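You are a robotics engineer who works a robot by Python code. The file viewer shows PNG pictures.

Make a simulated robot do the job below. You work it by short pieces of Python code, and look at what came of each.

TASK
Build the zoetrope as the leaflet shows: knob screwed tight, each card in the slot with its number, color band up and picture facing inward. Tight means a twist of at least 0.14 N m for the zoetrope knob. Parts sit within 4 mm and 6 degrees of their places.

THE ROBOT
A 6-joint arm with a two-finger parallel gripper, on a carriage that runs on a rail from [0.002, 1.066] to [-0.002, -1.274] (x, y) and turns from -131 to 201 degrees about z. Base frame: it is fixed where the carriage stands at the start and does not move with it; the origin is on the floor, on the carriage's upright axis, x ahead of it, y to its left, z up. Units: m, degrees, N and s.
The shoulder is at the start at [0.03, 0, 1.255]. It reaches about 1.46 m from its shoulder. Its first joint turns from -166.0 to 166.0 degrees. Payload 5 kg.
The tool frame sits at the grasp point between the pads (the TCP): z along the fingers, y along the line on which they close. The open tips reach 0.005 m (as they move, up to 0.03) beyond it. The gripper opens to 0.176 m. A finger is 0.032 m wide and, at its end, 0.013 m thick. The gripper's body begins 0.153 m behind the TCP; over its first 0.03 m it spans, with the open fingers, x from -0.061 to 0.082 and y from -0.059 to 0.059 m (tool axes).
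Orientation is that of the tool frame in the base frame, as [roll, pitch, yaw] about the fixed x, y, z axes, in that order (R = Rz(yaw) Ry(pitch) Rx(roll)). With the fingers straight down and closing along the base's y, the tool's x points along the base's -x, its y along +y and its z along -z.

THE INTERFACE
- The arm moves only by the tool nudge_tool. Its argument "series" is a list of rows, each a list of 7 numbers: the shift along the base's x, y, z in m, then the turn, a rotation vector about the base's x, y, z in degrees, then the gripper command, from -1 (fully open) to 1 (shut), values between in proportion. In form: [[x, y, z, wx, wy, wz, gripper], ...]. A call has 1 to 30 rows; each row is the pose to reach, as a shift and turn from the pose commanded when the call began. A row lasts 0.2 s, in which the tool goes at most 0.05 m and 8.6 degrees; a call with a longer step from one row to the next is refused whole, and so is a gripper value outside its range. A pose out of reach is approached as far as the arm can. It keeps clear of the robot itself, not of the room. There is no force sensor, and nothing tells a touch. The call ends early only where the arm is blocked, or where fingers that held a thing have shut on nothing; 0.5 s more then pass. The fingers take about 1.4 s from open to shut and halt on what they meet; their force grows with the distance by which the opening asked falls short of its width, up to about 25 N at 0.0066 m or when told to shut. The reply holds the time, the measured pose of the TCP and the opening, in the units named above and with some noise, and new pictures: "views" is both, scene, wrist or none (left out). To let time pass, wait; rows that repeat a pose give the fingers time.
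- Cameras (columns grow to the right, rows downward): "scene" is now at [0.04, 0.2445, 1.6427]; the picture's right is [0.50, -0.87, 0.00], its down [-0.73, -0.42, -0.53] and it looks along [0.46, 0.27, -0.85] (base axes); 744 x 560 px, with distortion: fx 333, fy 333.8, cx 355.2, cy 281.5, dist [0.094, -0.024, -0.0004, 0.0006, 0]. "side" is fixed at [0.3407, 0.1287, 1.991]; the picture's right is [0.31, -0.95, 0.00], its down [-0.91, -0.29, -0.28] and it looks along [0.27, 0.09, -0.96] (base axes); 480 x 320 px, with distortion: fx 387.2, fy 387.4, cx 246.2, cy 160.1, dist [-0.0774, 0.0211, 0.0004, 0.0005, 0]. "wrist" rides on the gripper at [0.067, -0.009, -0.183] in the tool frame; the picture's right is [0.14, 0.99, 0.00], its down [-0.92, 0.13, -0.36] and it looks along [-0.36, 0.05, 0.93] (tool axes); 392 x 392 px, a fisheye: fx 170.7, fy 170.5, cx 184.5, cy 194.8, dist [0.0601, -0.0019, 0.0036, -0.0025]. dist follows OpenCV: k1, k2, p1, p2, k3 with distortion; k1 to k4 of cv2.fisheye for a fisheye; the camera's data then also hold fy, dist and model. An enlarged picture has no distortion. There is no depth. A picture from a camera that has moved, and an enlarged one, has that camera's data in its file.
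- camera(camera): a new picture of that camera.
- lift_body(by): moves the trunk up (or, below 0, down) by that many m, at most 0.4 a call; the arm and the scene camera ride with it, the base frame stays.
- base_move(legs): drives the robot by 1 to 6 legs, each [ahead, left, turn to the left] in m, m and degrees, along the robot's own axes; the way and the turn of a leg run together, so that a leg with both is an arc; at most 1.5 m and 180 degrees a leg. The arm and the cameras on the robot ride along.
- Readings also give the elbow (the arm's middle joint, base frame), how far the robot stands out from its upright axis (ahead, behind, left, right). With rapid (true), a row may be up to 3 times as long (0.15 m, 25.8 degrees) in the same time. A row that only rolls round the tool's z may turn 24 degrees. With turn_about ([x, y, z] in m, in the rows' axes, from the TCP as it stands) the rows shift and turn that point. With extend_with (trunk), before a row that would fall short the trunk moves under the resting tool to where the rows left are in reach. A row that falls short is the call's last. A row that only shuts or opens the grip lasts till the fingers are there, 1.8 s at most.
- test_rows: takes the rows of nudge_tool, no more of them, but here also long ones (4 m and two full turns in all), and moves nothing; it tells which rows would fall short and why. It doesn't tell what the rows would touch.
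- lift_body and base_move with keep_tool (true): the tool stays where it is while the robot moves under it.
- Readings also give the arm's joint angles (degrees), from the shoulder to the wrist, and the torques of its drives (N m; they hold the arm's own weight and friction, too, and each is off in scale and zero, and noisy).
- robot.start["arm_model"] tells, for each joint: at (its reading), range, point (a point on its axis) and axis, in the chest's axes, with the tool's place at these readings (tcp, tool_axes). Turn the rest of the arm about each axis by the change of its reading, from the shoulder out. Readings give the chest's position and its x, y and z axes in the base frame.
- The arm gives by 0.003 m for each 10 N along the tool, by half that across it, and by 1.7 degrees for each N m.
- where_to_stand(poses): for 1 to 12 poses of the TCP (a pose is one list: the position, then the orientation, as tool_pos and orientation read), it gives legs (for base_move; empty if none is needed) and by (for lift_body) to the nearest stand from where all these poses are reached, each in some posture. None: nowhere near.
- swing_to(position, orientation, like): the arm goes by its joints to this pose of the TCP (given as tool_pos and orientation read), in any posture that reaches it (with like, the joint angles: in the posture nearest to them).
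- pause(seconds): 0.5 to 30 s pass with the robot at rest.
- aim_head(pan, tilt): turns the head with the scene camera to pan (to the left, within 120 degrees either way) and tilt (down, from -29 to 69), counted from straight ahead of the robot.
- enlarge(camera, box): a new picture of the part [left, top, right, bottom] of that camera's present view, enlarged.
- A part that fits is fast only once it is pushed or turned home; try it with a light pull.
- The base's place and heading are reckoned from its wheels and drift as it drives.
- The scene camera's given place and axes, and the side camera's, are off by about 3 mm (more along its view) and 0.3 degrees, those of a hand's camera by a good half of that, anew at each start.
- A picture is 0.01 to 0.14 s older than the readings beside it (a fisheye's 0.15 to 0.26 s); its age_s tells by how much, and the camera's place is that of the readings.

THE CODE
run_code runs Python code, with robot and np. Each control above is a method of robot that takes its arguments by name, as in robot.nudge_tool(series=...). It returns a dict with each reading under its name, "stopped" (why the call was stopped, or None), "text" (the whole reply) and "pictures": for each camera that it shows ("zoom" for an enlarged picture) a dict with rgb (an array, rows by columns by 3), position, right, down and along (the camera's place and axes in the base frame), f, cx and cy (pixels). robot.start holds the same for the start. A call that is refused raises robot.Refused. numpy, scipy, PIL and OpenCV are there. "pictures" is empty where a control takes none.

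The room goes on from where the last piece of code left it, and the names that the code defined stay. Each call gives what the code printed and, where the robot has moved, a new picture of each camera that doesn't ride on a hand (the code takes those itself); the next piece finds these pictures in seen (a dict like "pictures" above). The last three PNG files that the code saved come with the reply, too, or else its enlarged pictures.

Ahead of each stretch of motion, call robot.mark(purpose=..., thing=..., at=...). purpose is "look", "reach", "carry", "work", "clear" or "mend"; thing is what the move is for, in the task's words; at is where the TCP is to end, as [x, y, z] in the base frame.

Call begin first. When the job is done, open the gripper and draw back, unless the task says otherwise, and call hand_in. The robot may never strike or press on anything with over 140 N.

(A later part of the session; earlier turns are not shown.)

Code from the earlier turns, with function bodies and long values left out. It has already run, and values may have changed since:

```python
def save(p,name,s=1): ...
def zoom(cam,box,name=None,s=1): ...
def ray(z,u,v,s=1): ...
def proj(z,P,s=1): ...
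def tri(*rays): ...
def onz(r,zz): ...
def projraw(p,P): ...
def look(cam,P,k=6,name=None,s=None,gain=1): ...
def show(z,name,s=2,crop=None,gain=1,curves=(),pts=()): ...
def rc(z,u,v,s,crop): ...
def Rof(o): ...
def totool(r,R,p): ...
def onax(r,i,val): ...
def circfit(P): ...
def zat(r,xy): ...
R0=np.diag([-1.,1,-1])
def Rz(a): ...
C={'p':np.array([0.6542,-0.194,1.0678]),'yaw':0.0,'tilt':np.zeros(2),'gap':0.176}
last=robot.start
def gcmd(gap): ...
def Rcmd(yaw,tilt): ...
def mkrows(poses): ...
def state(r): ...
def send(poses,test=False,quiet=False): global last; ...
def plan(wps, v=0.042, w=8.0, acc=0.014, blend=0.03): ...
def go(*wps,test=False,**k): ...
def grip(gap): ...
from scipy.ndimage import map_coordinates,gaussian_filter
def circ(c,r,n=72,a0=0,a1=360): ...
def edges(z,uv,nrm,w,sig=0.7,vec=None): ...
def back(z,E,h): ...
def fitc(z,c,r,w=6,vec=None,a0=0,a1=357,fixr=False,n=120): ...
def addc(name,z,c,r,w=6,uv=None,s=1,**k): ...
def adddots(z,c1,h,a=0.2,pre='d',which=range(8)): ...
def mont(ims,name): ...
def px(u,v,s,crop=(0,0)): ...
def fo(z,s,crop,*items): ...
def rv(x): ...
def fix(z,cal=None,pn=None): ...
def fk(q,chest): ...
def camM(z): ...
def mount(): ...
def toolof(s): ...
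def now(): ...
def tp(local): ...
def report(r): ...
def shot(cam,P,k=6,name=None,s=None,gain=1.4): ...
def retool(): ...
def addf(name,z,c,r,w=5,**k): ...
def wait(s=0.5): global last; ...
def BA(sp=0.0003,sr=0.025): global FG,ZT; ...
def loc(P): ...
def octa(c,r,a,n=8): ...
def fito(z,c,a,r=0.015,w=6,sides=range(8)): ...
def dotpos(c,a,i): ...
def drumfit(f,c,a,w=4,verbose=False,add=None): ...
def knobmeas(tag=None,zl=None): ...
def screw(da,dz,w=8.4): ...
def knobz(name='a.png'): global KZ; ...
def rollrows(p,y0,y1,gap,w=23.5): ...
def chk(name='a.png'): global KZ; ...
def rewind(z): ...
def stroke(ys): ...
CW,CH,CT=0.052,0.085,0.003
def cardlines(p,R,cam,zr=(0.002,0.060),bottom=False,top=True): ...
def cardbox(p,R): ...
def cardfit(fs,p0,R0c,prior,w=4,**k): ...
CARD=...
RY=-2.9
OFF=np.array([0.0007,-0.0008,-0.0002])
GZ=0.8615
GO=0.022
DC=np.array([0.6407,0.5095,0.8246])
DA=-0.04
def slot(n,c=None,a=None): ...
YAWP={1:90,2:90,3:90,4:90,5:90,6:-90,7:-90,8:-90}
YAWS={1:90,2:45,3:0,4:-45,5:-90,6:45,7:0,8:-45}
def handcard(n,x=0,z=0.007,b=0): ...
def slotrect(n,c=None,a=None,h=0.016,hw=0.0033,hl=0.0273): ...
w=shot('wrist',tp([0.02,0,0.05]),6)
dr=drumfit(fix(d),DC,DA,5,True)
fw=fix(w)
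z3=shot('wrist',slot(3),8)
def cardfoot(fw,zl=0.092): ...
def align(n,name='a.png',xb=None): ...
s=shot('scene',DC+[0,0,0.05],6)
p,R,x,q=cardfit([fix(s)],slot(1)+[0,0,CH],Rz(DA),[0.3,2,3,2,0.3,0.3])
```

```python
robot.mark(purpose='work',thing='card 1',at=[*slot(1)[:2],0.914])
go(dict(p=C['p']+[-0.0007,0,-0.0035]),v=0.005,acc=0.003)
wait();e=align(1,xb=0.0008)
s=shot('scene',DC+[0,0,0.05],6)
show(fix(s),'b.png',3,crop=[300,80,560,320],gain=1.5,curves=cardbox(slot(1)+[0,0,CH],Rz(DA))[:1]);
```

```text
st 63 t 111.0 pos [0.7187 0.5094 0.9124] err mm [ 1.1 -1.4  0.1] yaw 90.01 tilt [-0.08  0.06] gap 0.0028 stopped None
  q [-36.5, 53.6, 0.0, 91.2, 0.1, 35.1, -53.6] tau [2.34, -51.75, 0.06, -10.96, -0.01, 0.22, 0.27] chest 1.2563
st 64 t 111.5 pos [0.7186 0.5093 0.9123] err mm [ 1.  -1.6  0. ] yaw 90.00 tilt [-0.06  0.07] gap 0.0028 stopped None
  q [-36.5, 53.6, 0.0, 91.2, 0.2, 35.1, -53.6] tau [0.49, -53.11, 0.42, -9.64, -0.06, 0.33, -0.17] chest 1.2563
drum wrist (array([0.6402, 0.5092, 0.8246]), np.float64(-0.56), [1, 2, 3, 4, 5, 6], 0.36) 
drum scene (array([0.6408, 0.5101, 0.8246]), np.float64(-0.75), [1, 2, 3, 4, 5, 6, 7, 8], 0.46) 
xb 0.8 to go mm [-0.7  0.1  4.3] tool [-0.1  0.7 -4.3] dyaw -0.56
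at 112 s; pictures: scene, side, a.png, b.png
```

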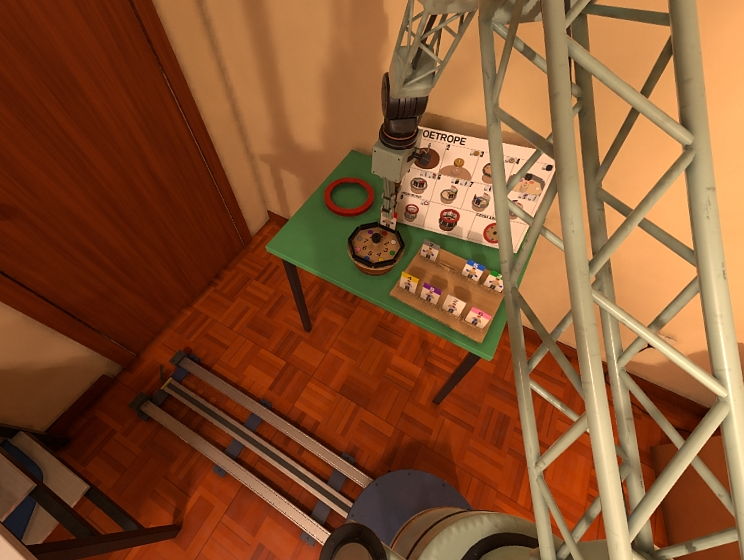

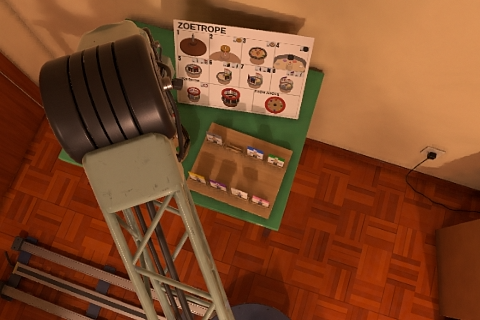

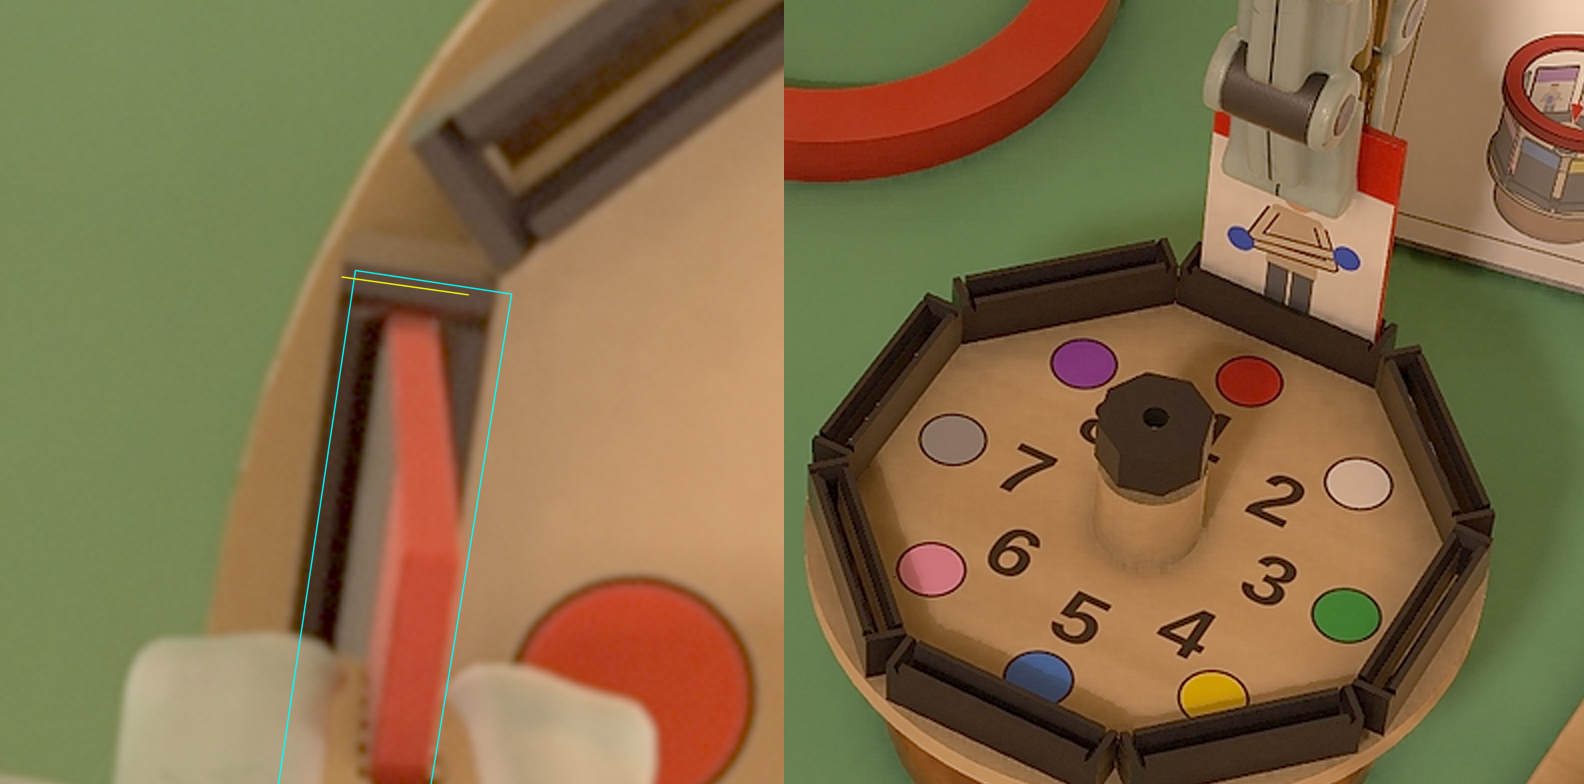

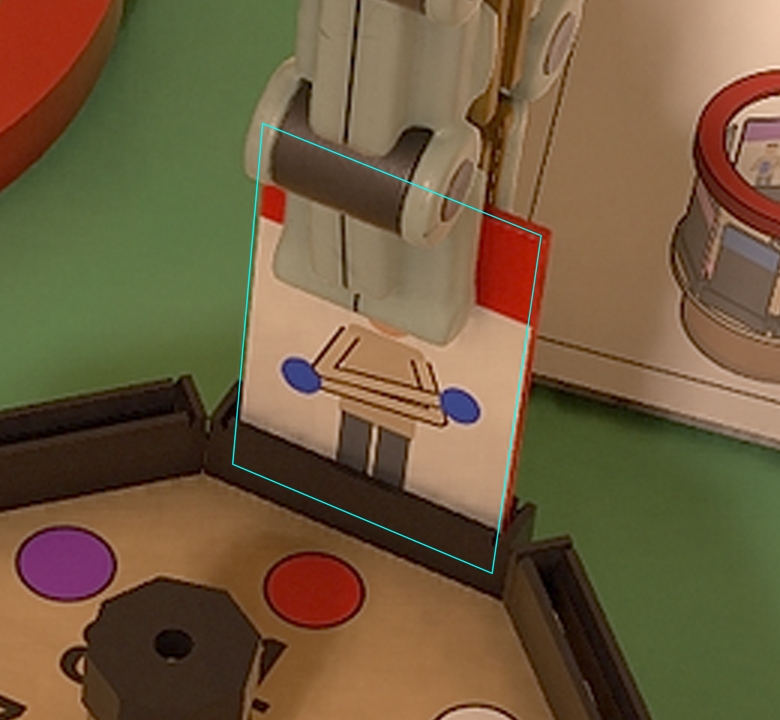

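```python
def release_and_reach(n_prev,n):
    robot.mark(purpose='clear',thing='card %d'%n_prev,at=[*C['p'][:2],0.97])
    grip(GO)
    g=np.r_[CARD[n][:2],GZ]
    robot.mark(purpose='reach',thing='card %d'%n,at=list(g))
    P=plan([dict(p=np.r_[C['p'][:2],0.98],blend=0.03),dict(p=np.r_[g[:2],0.95]-OFF,yaw=YAWP[n]+RY,blend=0.045),dict(p=g-OFF)],w=8.4)
    assert len(P)<=30,len(P)
    send(P);wait();return atcard(n)
def atcard(n):
    w=shot('wrist',tp([0.02,0,0.04]),6);s=shot('scene',DC+[0,0,0.05],6);pc,Rc=handcard(n,z=0.006)
    ds=drumfit(fix(s),DC,DA,3);print('drum',ds)
    mont([show(fix(w),None,2,gain=1.5,curves=cardbox(pc,Rc)),show(fix(s),None,2,crop=[172,86,572,478],gain=1.5)],'a.png');return s,ds
s,ds=release_and_reach(1,2)
DA=ds[1];print(cardfit([fix(s)],slot(1,ds[0])+[0,0,CH],Rz(DA),[0.3,2,3,2,3,0.3])[::2])
show(fix(s),'b.png',3,crop=[300,80,560,320],gain=1.5,curves=cardbox(slot(1,ds[0])+[0,0,CH],Rz(DA))[:1]);
```

```text
st 65 t 112.1 pos [0.7177 0.5106 0.9125] err mm [ 0.1 -0.3  0.2] yaw 89.88 tilt [0.12 0.12] gap 0.0221 stopped None
  q [-36.5, 53.7, 0.0, 91.2, 0.2, 35.1, -53.6] tau [0.13, -53.28, 1.82, -11.84, -0.11, -0.1, 0.16] chest 1.2563
st 66 t 115.4 pos [0.5646 0.2238 0.8623] err mm [ 0.9 -1.2  0.6] yaw 86.86 tilt [-0.1   0.26] gap 0.0221 stopped None
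  q [-22.7, 47.3, 0.0, 129.2, 0.8, 3.6, -65.1] tau [-0.15, -42.5, 0.55, -2.6, 0.16, 0.21, 0.03] chest 1.2563
st 67 t 115.9 pos [0.5647 0.2239 0.8623] err mm [ 1.  -1.   0.6] yaw 86.86 tilt [-0.08  0.23] gap 0.0221 stopped None
  q [-22.7, 47.3, 0.0, 129.2, 0.8, 3.6, -65.0] tau [0.22, -43.48, 3.21, -2.55, -0.08, 0.17, 0.16] chest 1.2563
drum (array([0.6405, 0.5099, 0.8246]), np.float64(-0.41), [1, 2, 3, 4, 5, 6, 7, 8], 0.1)
(array([0.7182, 0.5091, 0.9092]), array([ 0.0219, -0.2638, -0.4257, -0.0799, -0.1352, -0.1054]))
at 116 s; pictures: scene, side, a.png, b.png
```

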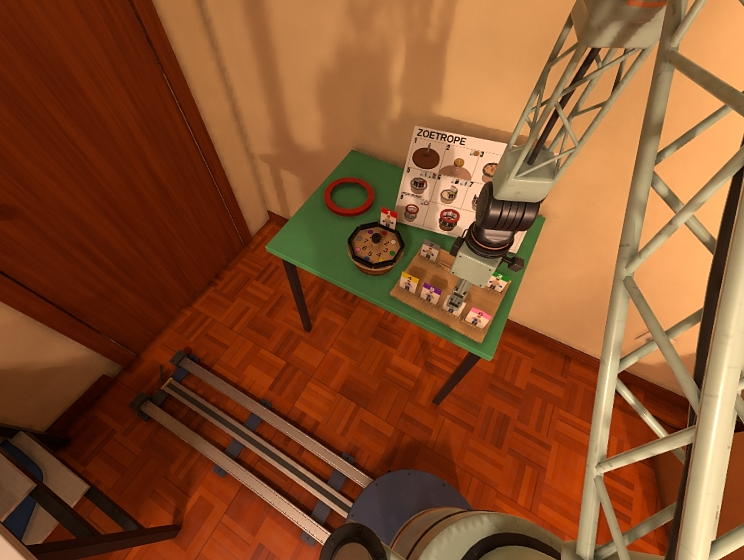

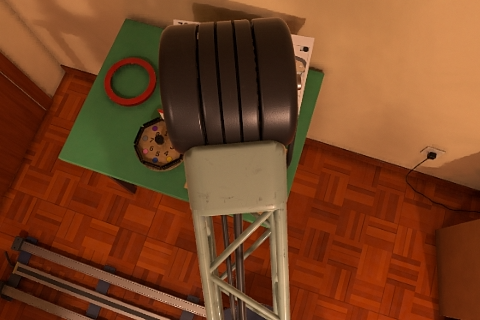

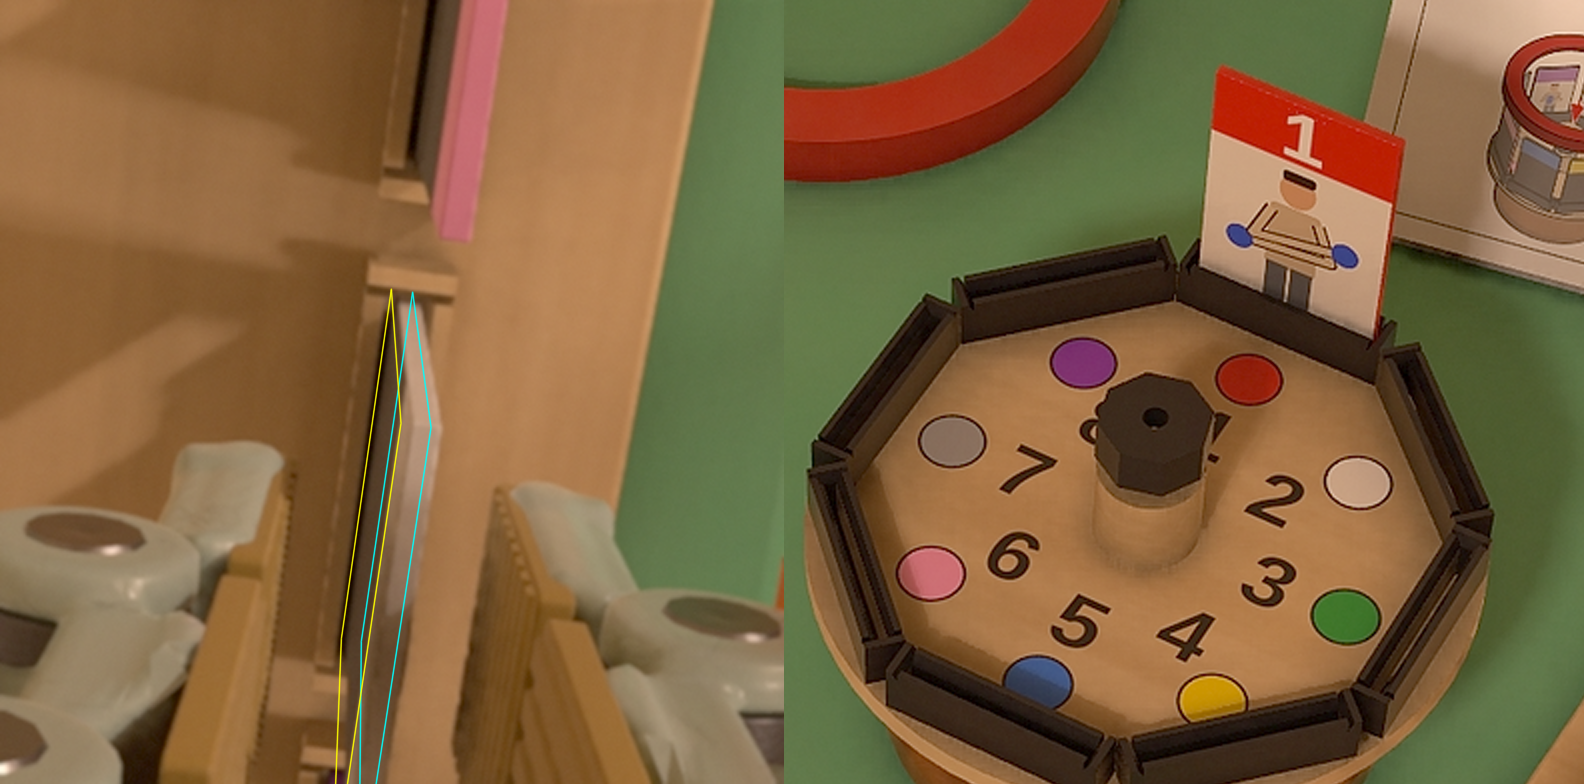

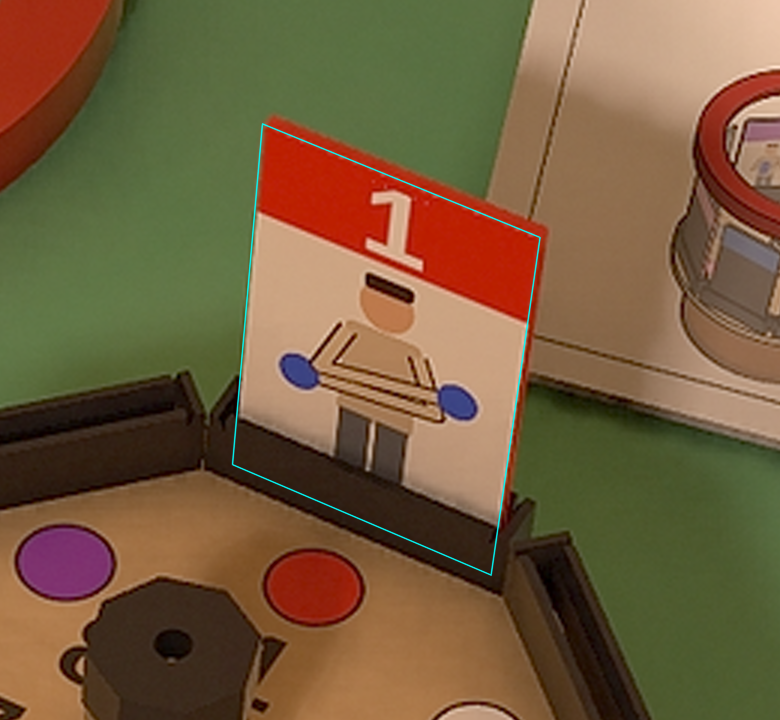

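```python
PLACED=[1];HOV=0.9385;SEAT=0.9143
def clearance(P,n):
    obs=[(slot(m)+[0,0,CH],Rz(DA-45*(m-1))) for m in PLACED]+[(CARD[m],Rz(RY)) for m in CARD if m not in PLACED and m!=n]
    X=np.array([np.r_[C['p'],C['yaw']]]+[np.r_[p,y] for p,y,_,_ in P]);best=1
    pl=np.array([[x,0,z] for x in np.linspace(-.026,.026,7) for z in np.linspace(0.006,0.092,8)])
    for a,b in zip(X[:-1],X[1:]):
        for t in (0.25,.5,.75,1):
            x=a+(b-a)*t;Q=x[:3]+pl@(Rz(x[3])@R0).T
            for p,R in obs:
                l=(Q-p)@R+[0,0,CH/2];best=min(best,np.linalg.norm(np.maximum(abs(l)-[CT/2,CW/2,CH/2],0),axis=1).min())
    return best
def carry(n,z1=0.985,z2=1.0):
    grip(0.0);assert 0.002<last['finger_gap']<0.005
    h=np.r_[slot(n)[:2],HOV]
    robot.mark(purpose='carry',thing='card %d'%n,at=[h[0],h[1],SEAT])
    for dz in np.arange(0,0.08,0.01):
        P=plan([dict(p=np.r_[C['p'][:2],z1+dz],blend=0.03),dict(p=np.r_[h[:2],z2+dz]-OFF,yaw=YAWS[n]+DA,blend=0.03),dict(p=h-OFF)],acc=0.012,w=8.4)
        c=clearance(P,n)
        if c>0.0085: break
    print('dz',dz,'clear',c,len(P));assert c>0.0085
    if len(P)>30: send(P[:len(P)-30],quiet=True);P=P[len(P)-30:]
    send(P);wait();return align(n)
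DC=np.array([0.6406,0.5097,0.8246])
e=carry(2)
```

```text
st 68 t 116.8 pos [0.5645 0.2239 0.8622] err mm [ 0.8 -1.1  0.5] yaw 86.87 tilt [-0.09  0.24] gap 0.0029 stopped None
  q [-22.7, 47.3, 0.0, 129.2, 0.9, 3.6, -65.1] tau [0.58, -42.64, 2.74, -1.98, -0.06, -0.03, 0.37] chest 1.2563
dz 0.0 clear 0.010397728879279313 14
st 69 t 120.0 pos [0.6971 0.4543 0.9387] err mm [ 2.7 -0.9  0. ] yaw 44.57 tilt [-0.17  0.3 ] gap 0.0029 stopped None
  q [-34.2, 49.1, 0.0, 98.9, 0.2, 32.2, -10.5] tau [0.9, -50.9, 0.41, -9.61, 0.22, 0.25, 0.17] chest 1.2563
st 70 t 120.5 pos [0.6951 0.4552 0.9376] err mm [ 0.6  0.1 -1.1] yaw 44.61 tilt [-0.08  0.39] gap 0.0029 stopped None
  q [-34.2, 49.1, 0.0, 98.9, 0.2, 32.3, -10.5] tau [1.61, -49.75, -0.75, -10.43, 0.26, 0.26, -0.04] chest 1.2563
drum wrist (array([0.6397, 0.5111, 0.8246]), np.float64(-0.38), [2, 3, 4, 5, 6, 7], 0.05) 
drum scene (array([0.6403, 0.51  , 0.8246]), np.float64(-0.41), [1, 2, 3, 4, 5, 6, 7, 8], 0.1) 
xb -0.0 to go mm [ -0.2   0.7 -21. ] tool [-0.5  0.6 21. ] dyaw 0.01
at 120 s; pictures: scene, side, a.png
```

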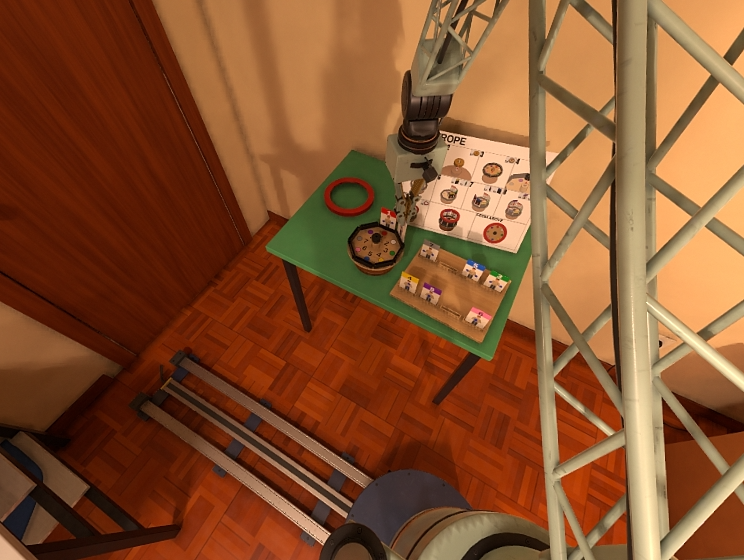

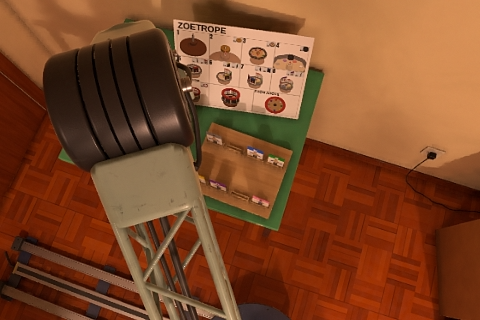

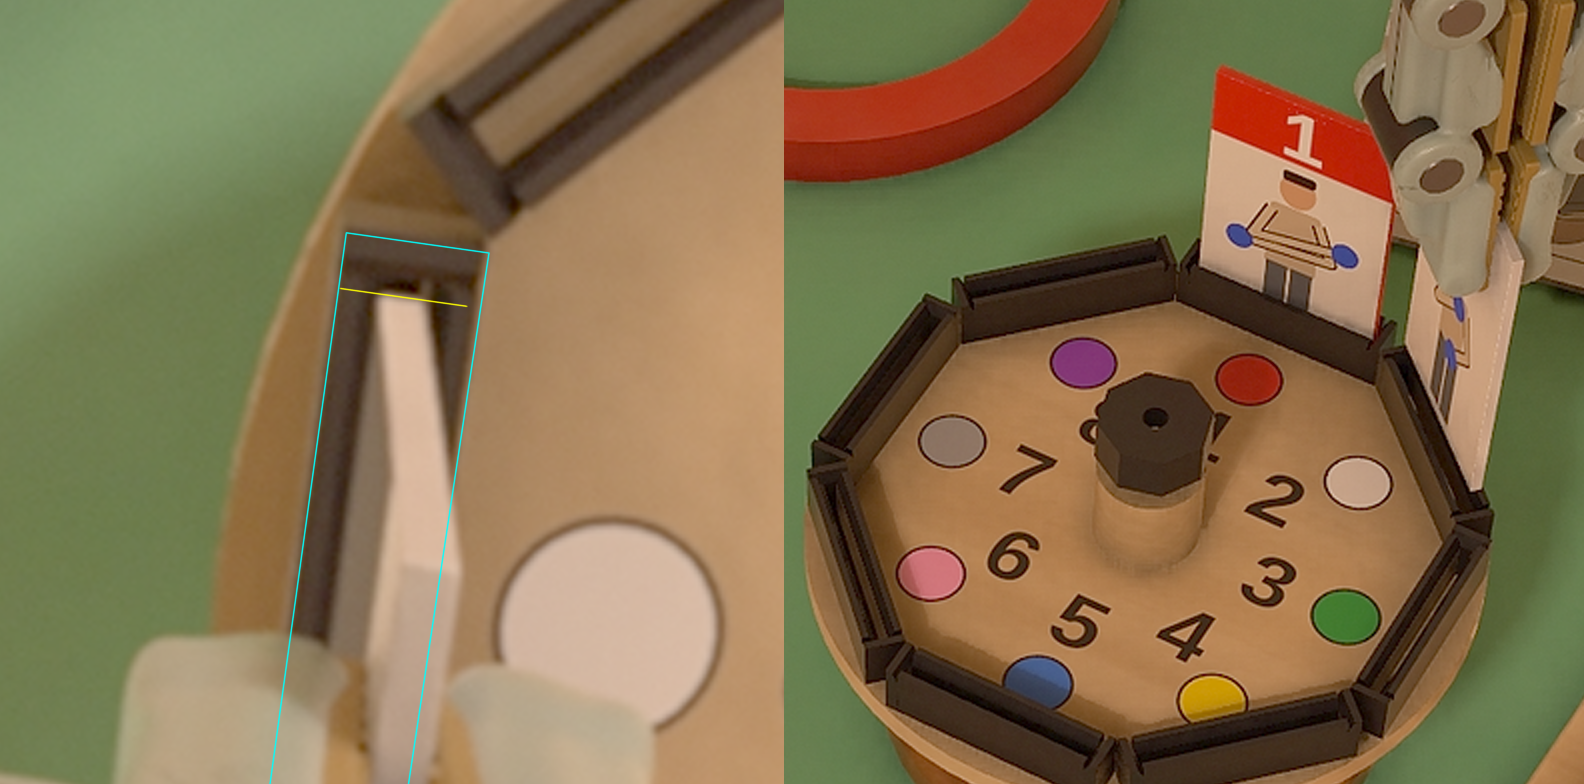

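```python
def insert(n,e,z=SEAT,k=0.7):
    d=np.r_[e[0][:2]*k,0];assert np.linalg.norm(d)<0.004
    xy=(C['p']+d)[:2]
    go(dict(p=C['p']+d-[0,0,0.003],yaw=C['yaw']+0.7*e[1],blend=0.001),dict(p=np.r_[xy,z]),v=0.006,acc=0.003)
    wait();return align(n,xb=e[2])
e2=insert(2,e,0.9146)
```

```text
st 71 t 122.0 pos [0.6937 0.4547 0.9146] err mm [-0.6 -1.  -0. ] yaw 44.52 tilt [ 0.07 -0.04] gap 0.0029 stopped None
  q [-34.4, 50.6, 0.0, 99.4, 0.0, 29.8, -10.2] tau [0.12, -50.53, 0.62, -9.77, 0.17, -0.03, 0.17] chest 1.2563
st 72 t 122.5 pos [0.6938 0.4547 0.9145] err mm [-0.5 -1.  -0.1] yaw 44.52 tilt [0.04 0.  ] gap 0.0029 stopped None
  q [-34.4, 50.6, 0.0, 99.3, 0.0, 29.9, -10.2] tau [0.48, -52.27, 1.46, -9.54, 0.07, 0.09, 0.16] chest 1.2563
drum wrist (array([0.6391, 0.5102, 0.8246]), np.float64(-0.5), [2, 3, 4, 5, 6, 7], 0.44) 
drum scene (array([0.6409, 0.5104, 0.8246]), np.float64(-0.96), [1, 2, 3, 4, 5, 6, 7, 8], 0.43) 
xb -0.0 to go mm [-0.3  0.1  2.1] tool [ 0.1  0.3 -2.1] dyaw -0.02
at 123 s; pictures: scene, side, a.png
```

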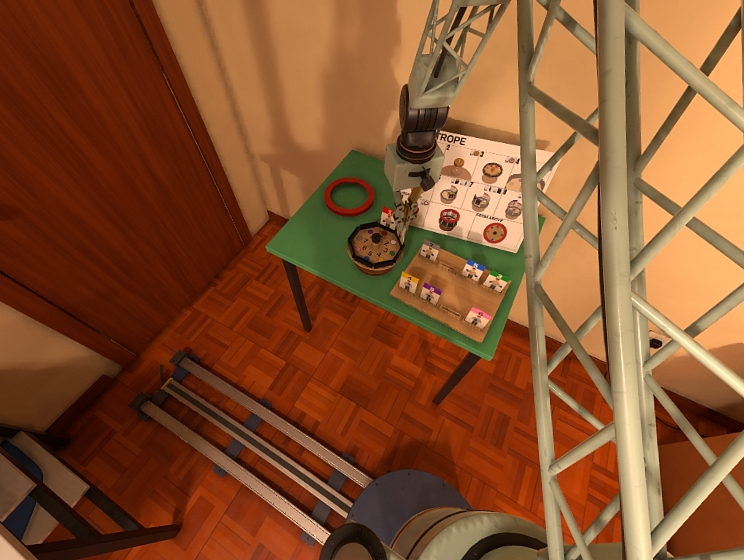

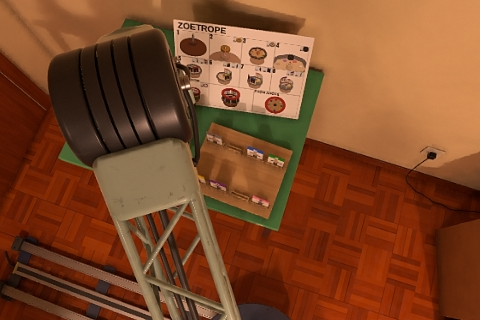

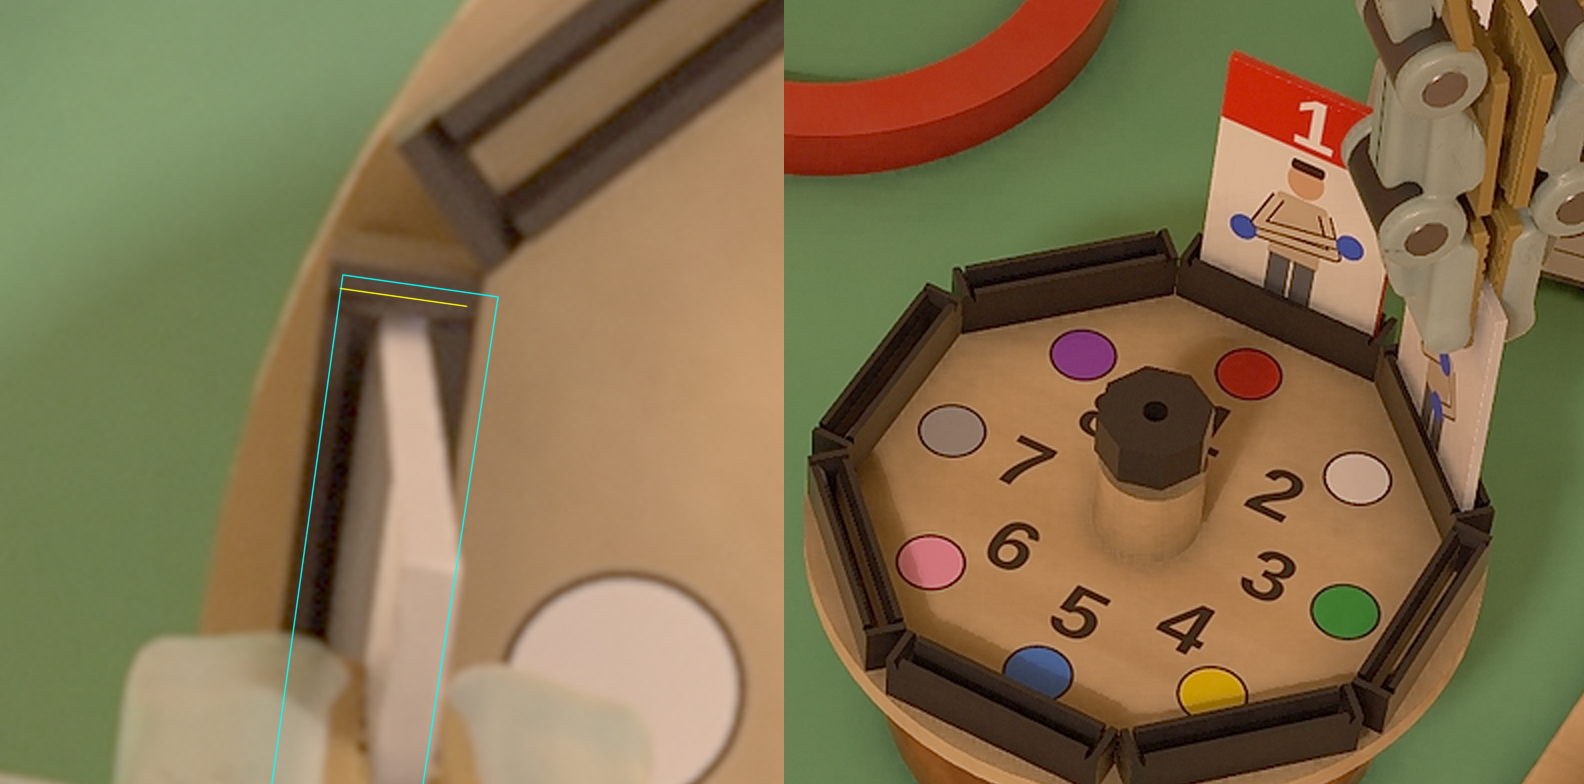

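```python
PLACED.append(2)
s,ds=release_and_reach(2,3)
def showplaced(s,ds,name='b.png'):
    global DA
    if ds is not None: DA=ds[1]
    c=DC if ds is None else ds[0]
    show(fix(s),name,2.6,crop=[170,70,580,490],gain=1.5,curves=[cardbox(slot(m,c)+[0,0,CH],Rz(DA-45*(m-1)))[0 if m in(1,2,7,8) else 1] for m in PLACED])
showplaced(s,ds)
```

```text
st 73 t 123.3 pos [0.695  0.4562 0.9138] err mm [ 0.7  0.5 -0.8] yaw 44.43 tilt [ 0.13 -0.12] gap 0.0219 stopped None
  q [-34.4, 50.7, 0.0, 99.3, 0.0, 29.8, -10.2] tau [0.06, -52.6, 2.48, -11.96, -0.05, 0.05, 0.25] chest 1.2563
st 74 t 126.7 pos [0.7009 0.1457 0.8594] err mm [ 0.9 -2.1 -2.3] yaw 87.13 tilt [-0.05  0.25] gap 0.0219 stopped None
  q [-12.3, 50.1, 0.0, 115.5, 0.1, 14.6, -74.9] tau [1.24, -46.87, 0.88, -6.82, -0.08, 0.22, 0.34] chest 1.2563
st 75 t 127.2 pos [0.7009 0.146  0.8596] err mm [ 0.8 -1.9 -2.1] yaw 87.12 tilt [-0.07  0.16] gap 0.0219 stopped None
  q [-12.3, 50.1, 0.0, 115.5, 0.0, 14.5, -74.8] tau [1.22, -46.6, 0.94, -6.41, -0.09, 0.12, 0.03] chest 1.2563
drum (array([0.6406, 0.5101, 0.8246]), np.float64(-0.34), [1, 2, 3, 4, 5, 6, 7, 8], 0.1)
at 127 s; pictures: scene, side, a.png, b.png
```

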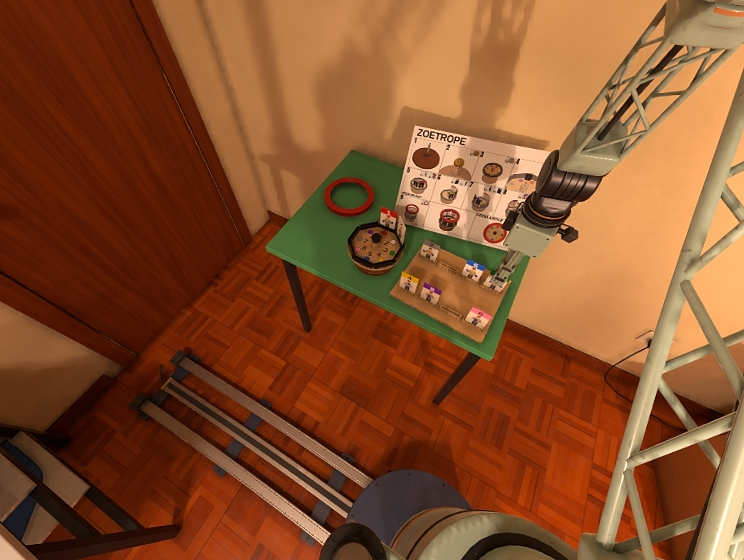

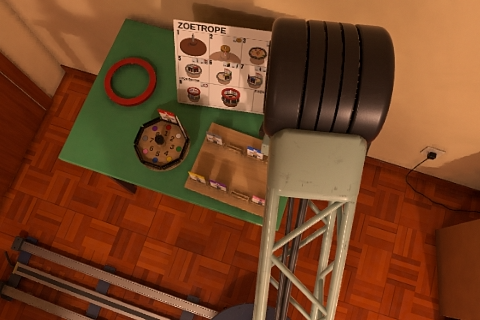

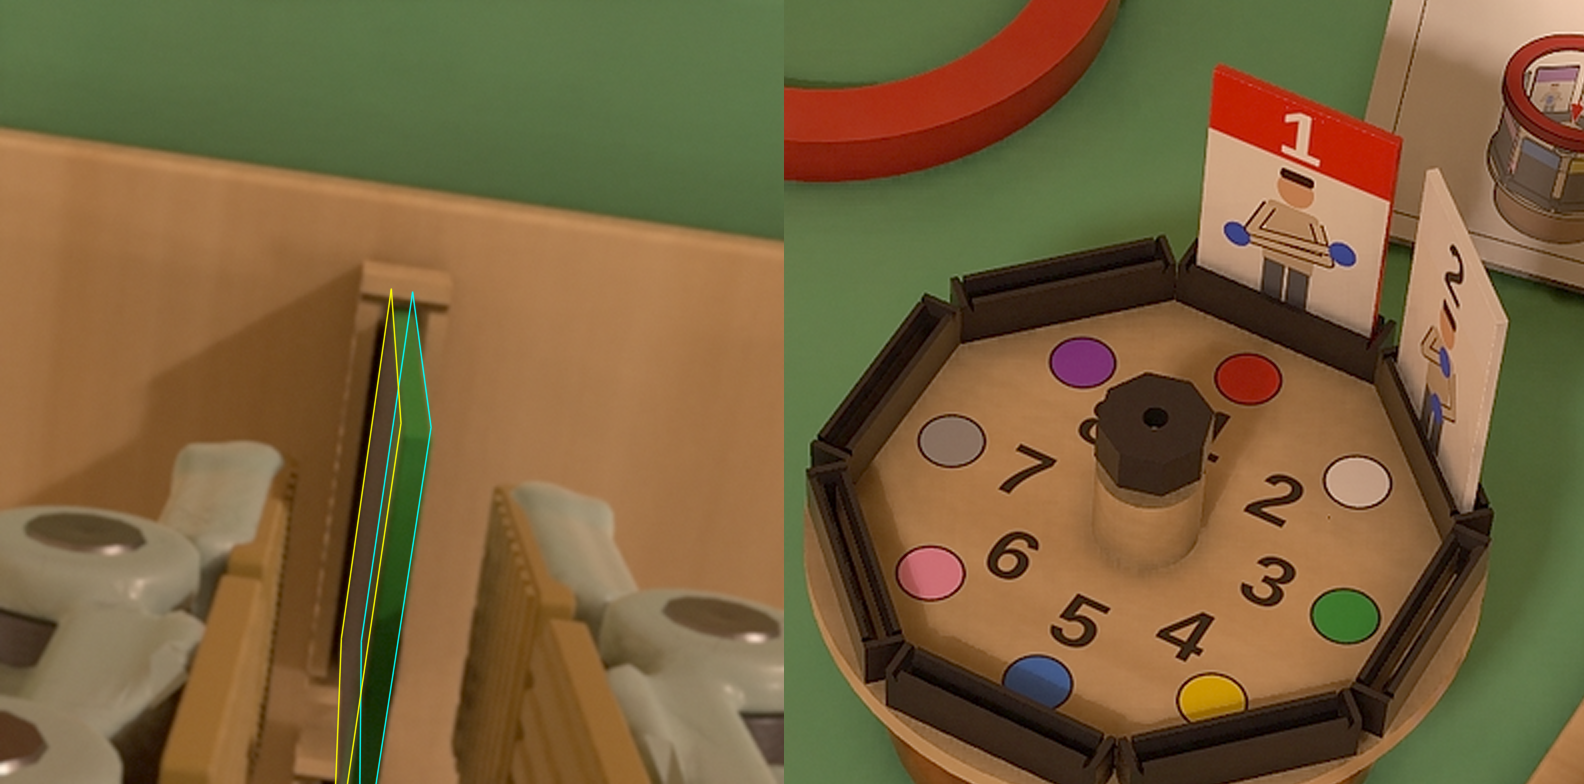

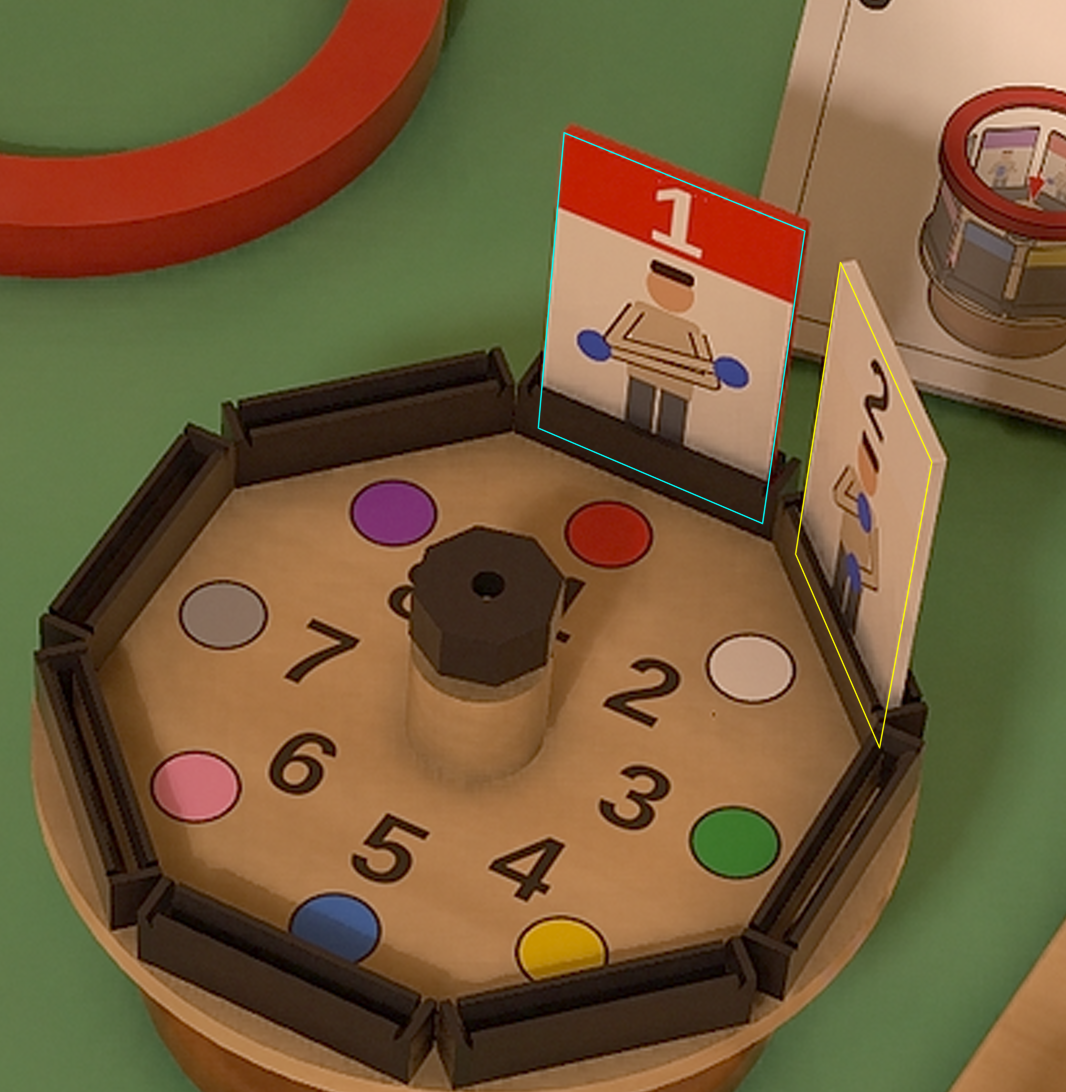

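```python
def seatz(): return 0.9153+0.7*(now()[0][2]-0.861)
DC=np.array([0.6406,0.5099,0.8246])
sz=seatz();e=carry(3)
```

```text
st 76 t 127.9 pos [0.7008 0.146  0.8596] err mm [ 0.7 -1.9 -2.1] yaw 87.12 tilt [-0.07  0.17] gap 0.0028 stopped None
  q [-12.3, 50.1, 0.0, 115.5, 0.0, 14.5, -74.8] tau [-0.76, -46.33, 1.74, -7.04, -0.08, 0.17, 0.3] chest 1.2563
dz 0.0 clear 0.011206257434650941 18
st 77 t 132.0 pos [0.6417 0.4342 0.9369] err mm [ 2.2  1.2 -1.8] yaw -0.26 tilt [-0.01 -0.24] gap 0.0028 stopped None
  q [-35.3, 46.2, 0.0, 107.6, -0.3, 26.1, 35.9] tau [1.89, -46.59, 0.99, -7.08, 0.02, 0.25, 0.2] chest 1.2563
st 78 t 132.5 pos [0.6417 0.4343 0.9368] err mm [ 2.2  1.3 -1.9] yaw -0.24 tilt [-0.02 -0.24] gap 0.0028 stopped None
  q [-35.3, 46.2, 0.0, 107.6, -0.4, 26.1, 35.9] tau [0.22, -48.68, 0.35, -7.19, 0.04, 0.05, 0.01] chest 1.2563
drum wrist (array([0.6407, 0.5119, 0.8246]), np.float64(-0.32), [3, 4, 5, 6, 7, 8], 0.02) 
drum scene (array([0.6405, 0.5103, 0.8246]), np.float64(-0.34), [1, 2, 3, 4, 5, 6, 7, 8], 0.1) 
xb -1.4 to go mm [ -3.2   0.1 -20.2] tool [ 3.3  0.  20.2] dyaw -0.08
at 132 s; pictures: scene, side, a.png
```

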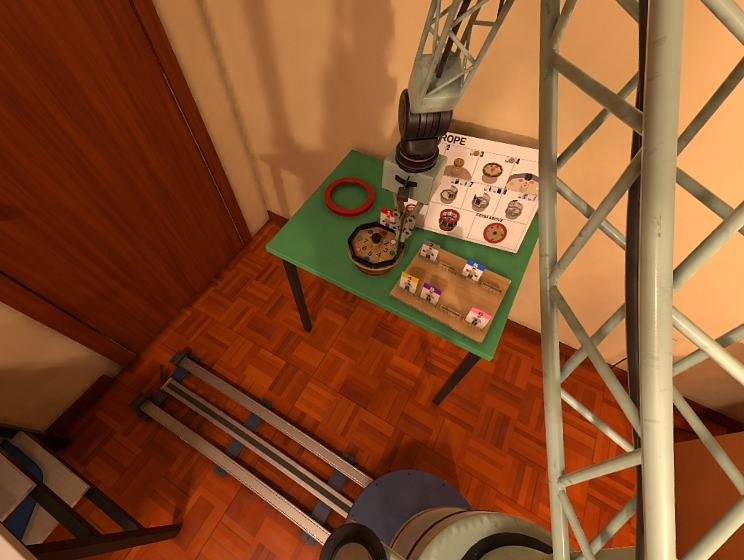

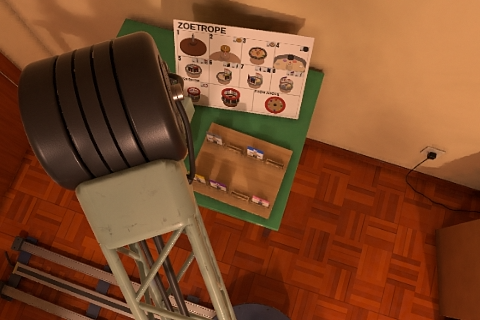

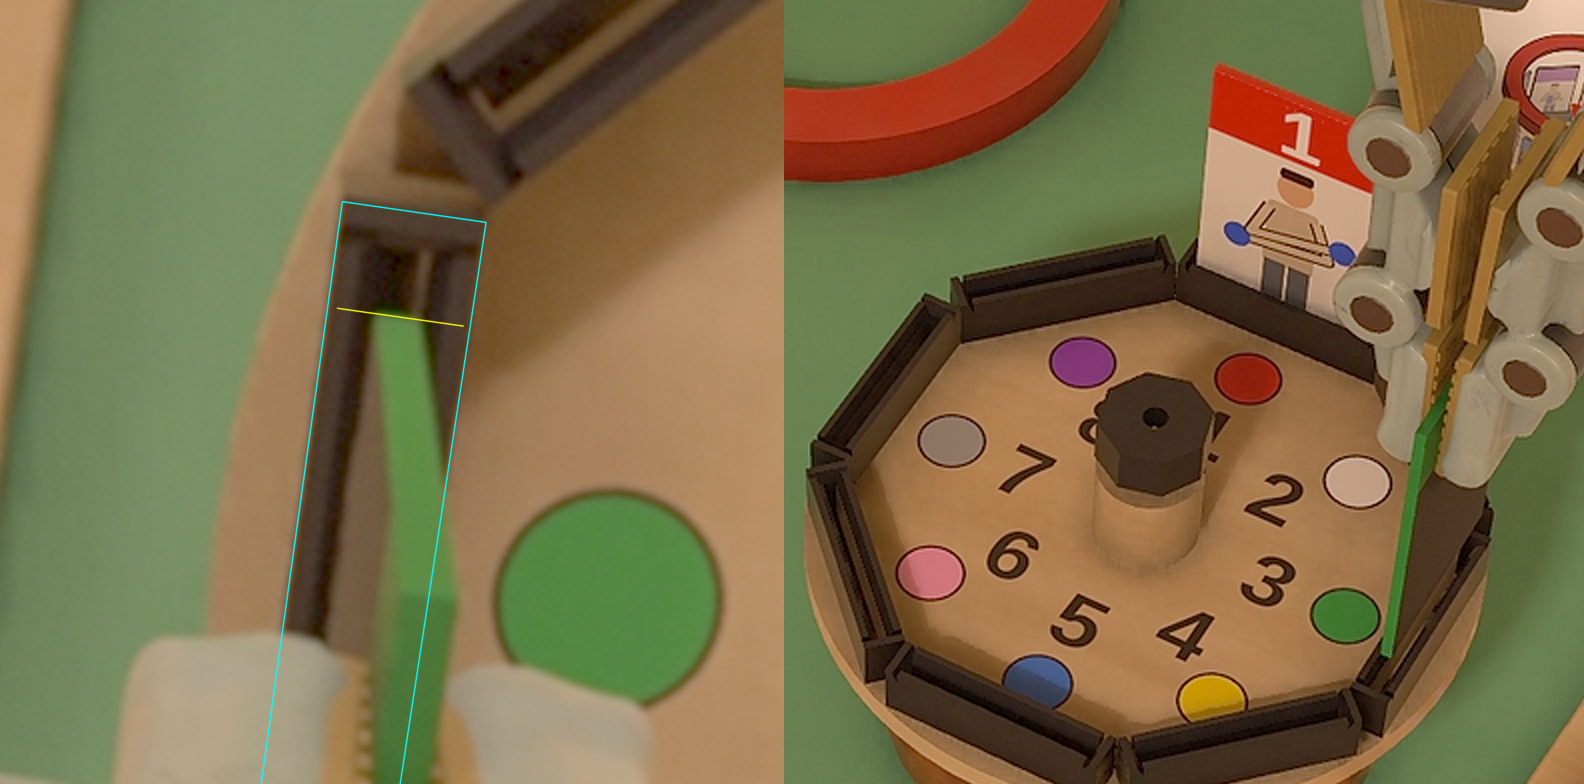

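```python
def refine(n,e,k=0.85):
    go(dict(p=C['p']+np.r_[e[0][:2]*k,-0.002],yaw=C['yaw']+0.7*e[1]),v=0.006,acc=0.003);wait();return align(n,'c.png',xb=e[2])
e=refine(3,e)
if np.linalg.norm(e[0][:2])<0.0016: e2=insert(3,e,sz,0.6)
```

```text
st 79 t 133.5 pos [0.6372 0.4324 0.9356] err mm [ 0.5 -0.6 -1.1] yaw -0.30 tilt [-0.07 -0.23] gap 0.0028 stopped None
  q [-35.5, 46.1, 0.0, 108.1, -0.4, 25.6, 36.2] tau [3.85, -46.56, 0.56, -9.2, 0.05, 0.1, -0.01] chest 1.2563
st 80 t 134.0 pos [0.6371 0.4323 0.9357] err mm [ 0.5 -0.7 -1. ] yaw -0.30 tilt [-0.07 -0.2 ] gap 0.0028 stopped None
  q [-35.5, 46.1, 0.0, 108.1, -0.4, 25.6, 36.1] tau [0.05, -46.77, 2.36, -8.48, -0.17, 0.28, 0.16] chest 1.2563
drum wrist (array([0.6403, 0.5101, 0.8246]), np.float64(-0.39), [3, 4, 5, 6, 7, 8], 0.02) 
drum scene (array([0.6405, 0.5101, 0.8246]), np.float64(-0.34), [1, 2, 3, 4, 5, 6, 7, 8], 0.1) 
xb -1.4 to go mm [  1.    0.4 -19.1] tool [-0.9  0.4 19.1] dyaw -0.09
st 81 t 135.5 pos [0.6371 0.432  0.9144] err mm [-0.2 -1.3  0.1] yaw -0.37 tilt [ 0.03 -0.18] gap 0.0028 stopped None
  q [-35.4, 47.7, 0.0, 108.1, -0.3, 23.9, 36.0] tau [0.96, -46.12, 3.3, -8.67, -0.09, 0.43, 0.21] chest 1.2563
st 82 t 136.0 pos [0.6371 0.4319 0.9143] err mm [-0.1 -1.4  0. ] yaw -0.39 tilt [ 0.04 -0.21] gap 0.0028 stopped None
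  q [-35.5, 47.7, 0.0, 108.2, -0.4, 23.9, 36.1] tau [0.95, -47.17, 1.55, -8.59, -0.18, 0.51, 0.16] chest 1.2563
drum wrist (array([0.64  , 0.5098, 0.8246]), np.float64(-0.96), [3, 4, 5, 6, 7, 8], 0.04) 
drum scene (array([0.6404, 0.5098, 0.8246]), np.float64(-0.86), [1, 2, 3, 4, 5, 6, 7, 8], 0.11) 
xb -1.4 to go mm [-0.2  0.2  2.3] tool [ 0.2  0.2 -2.3] dyaw -0.57
at 136 s; pictures: scene, side, c.png, a.png
```

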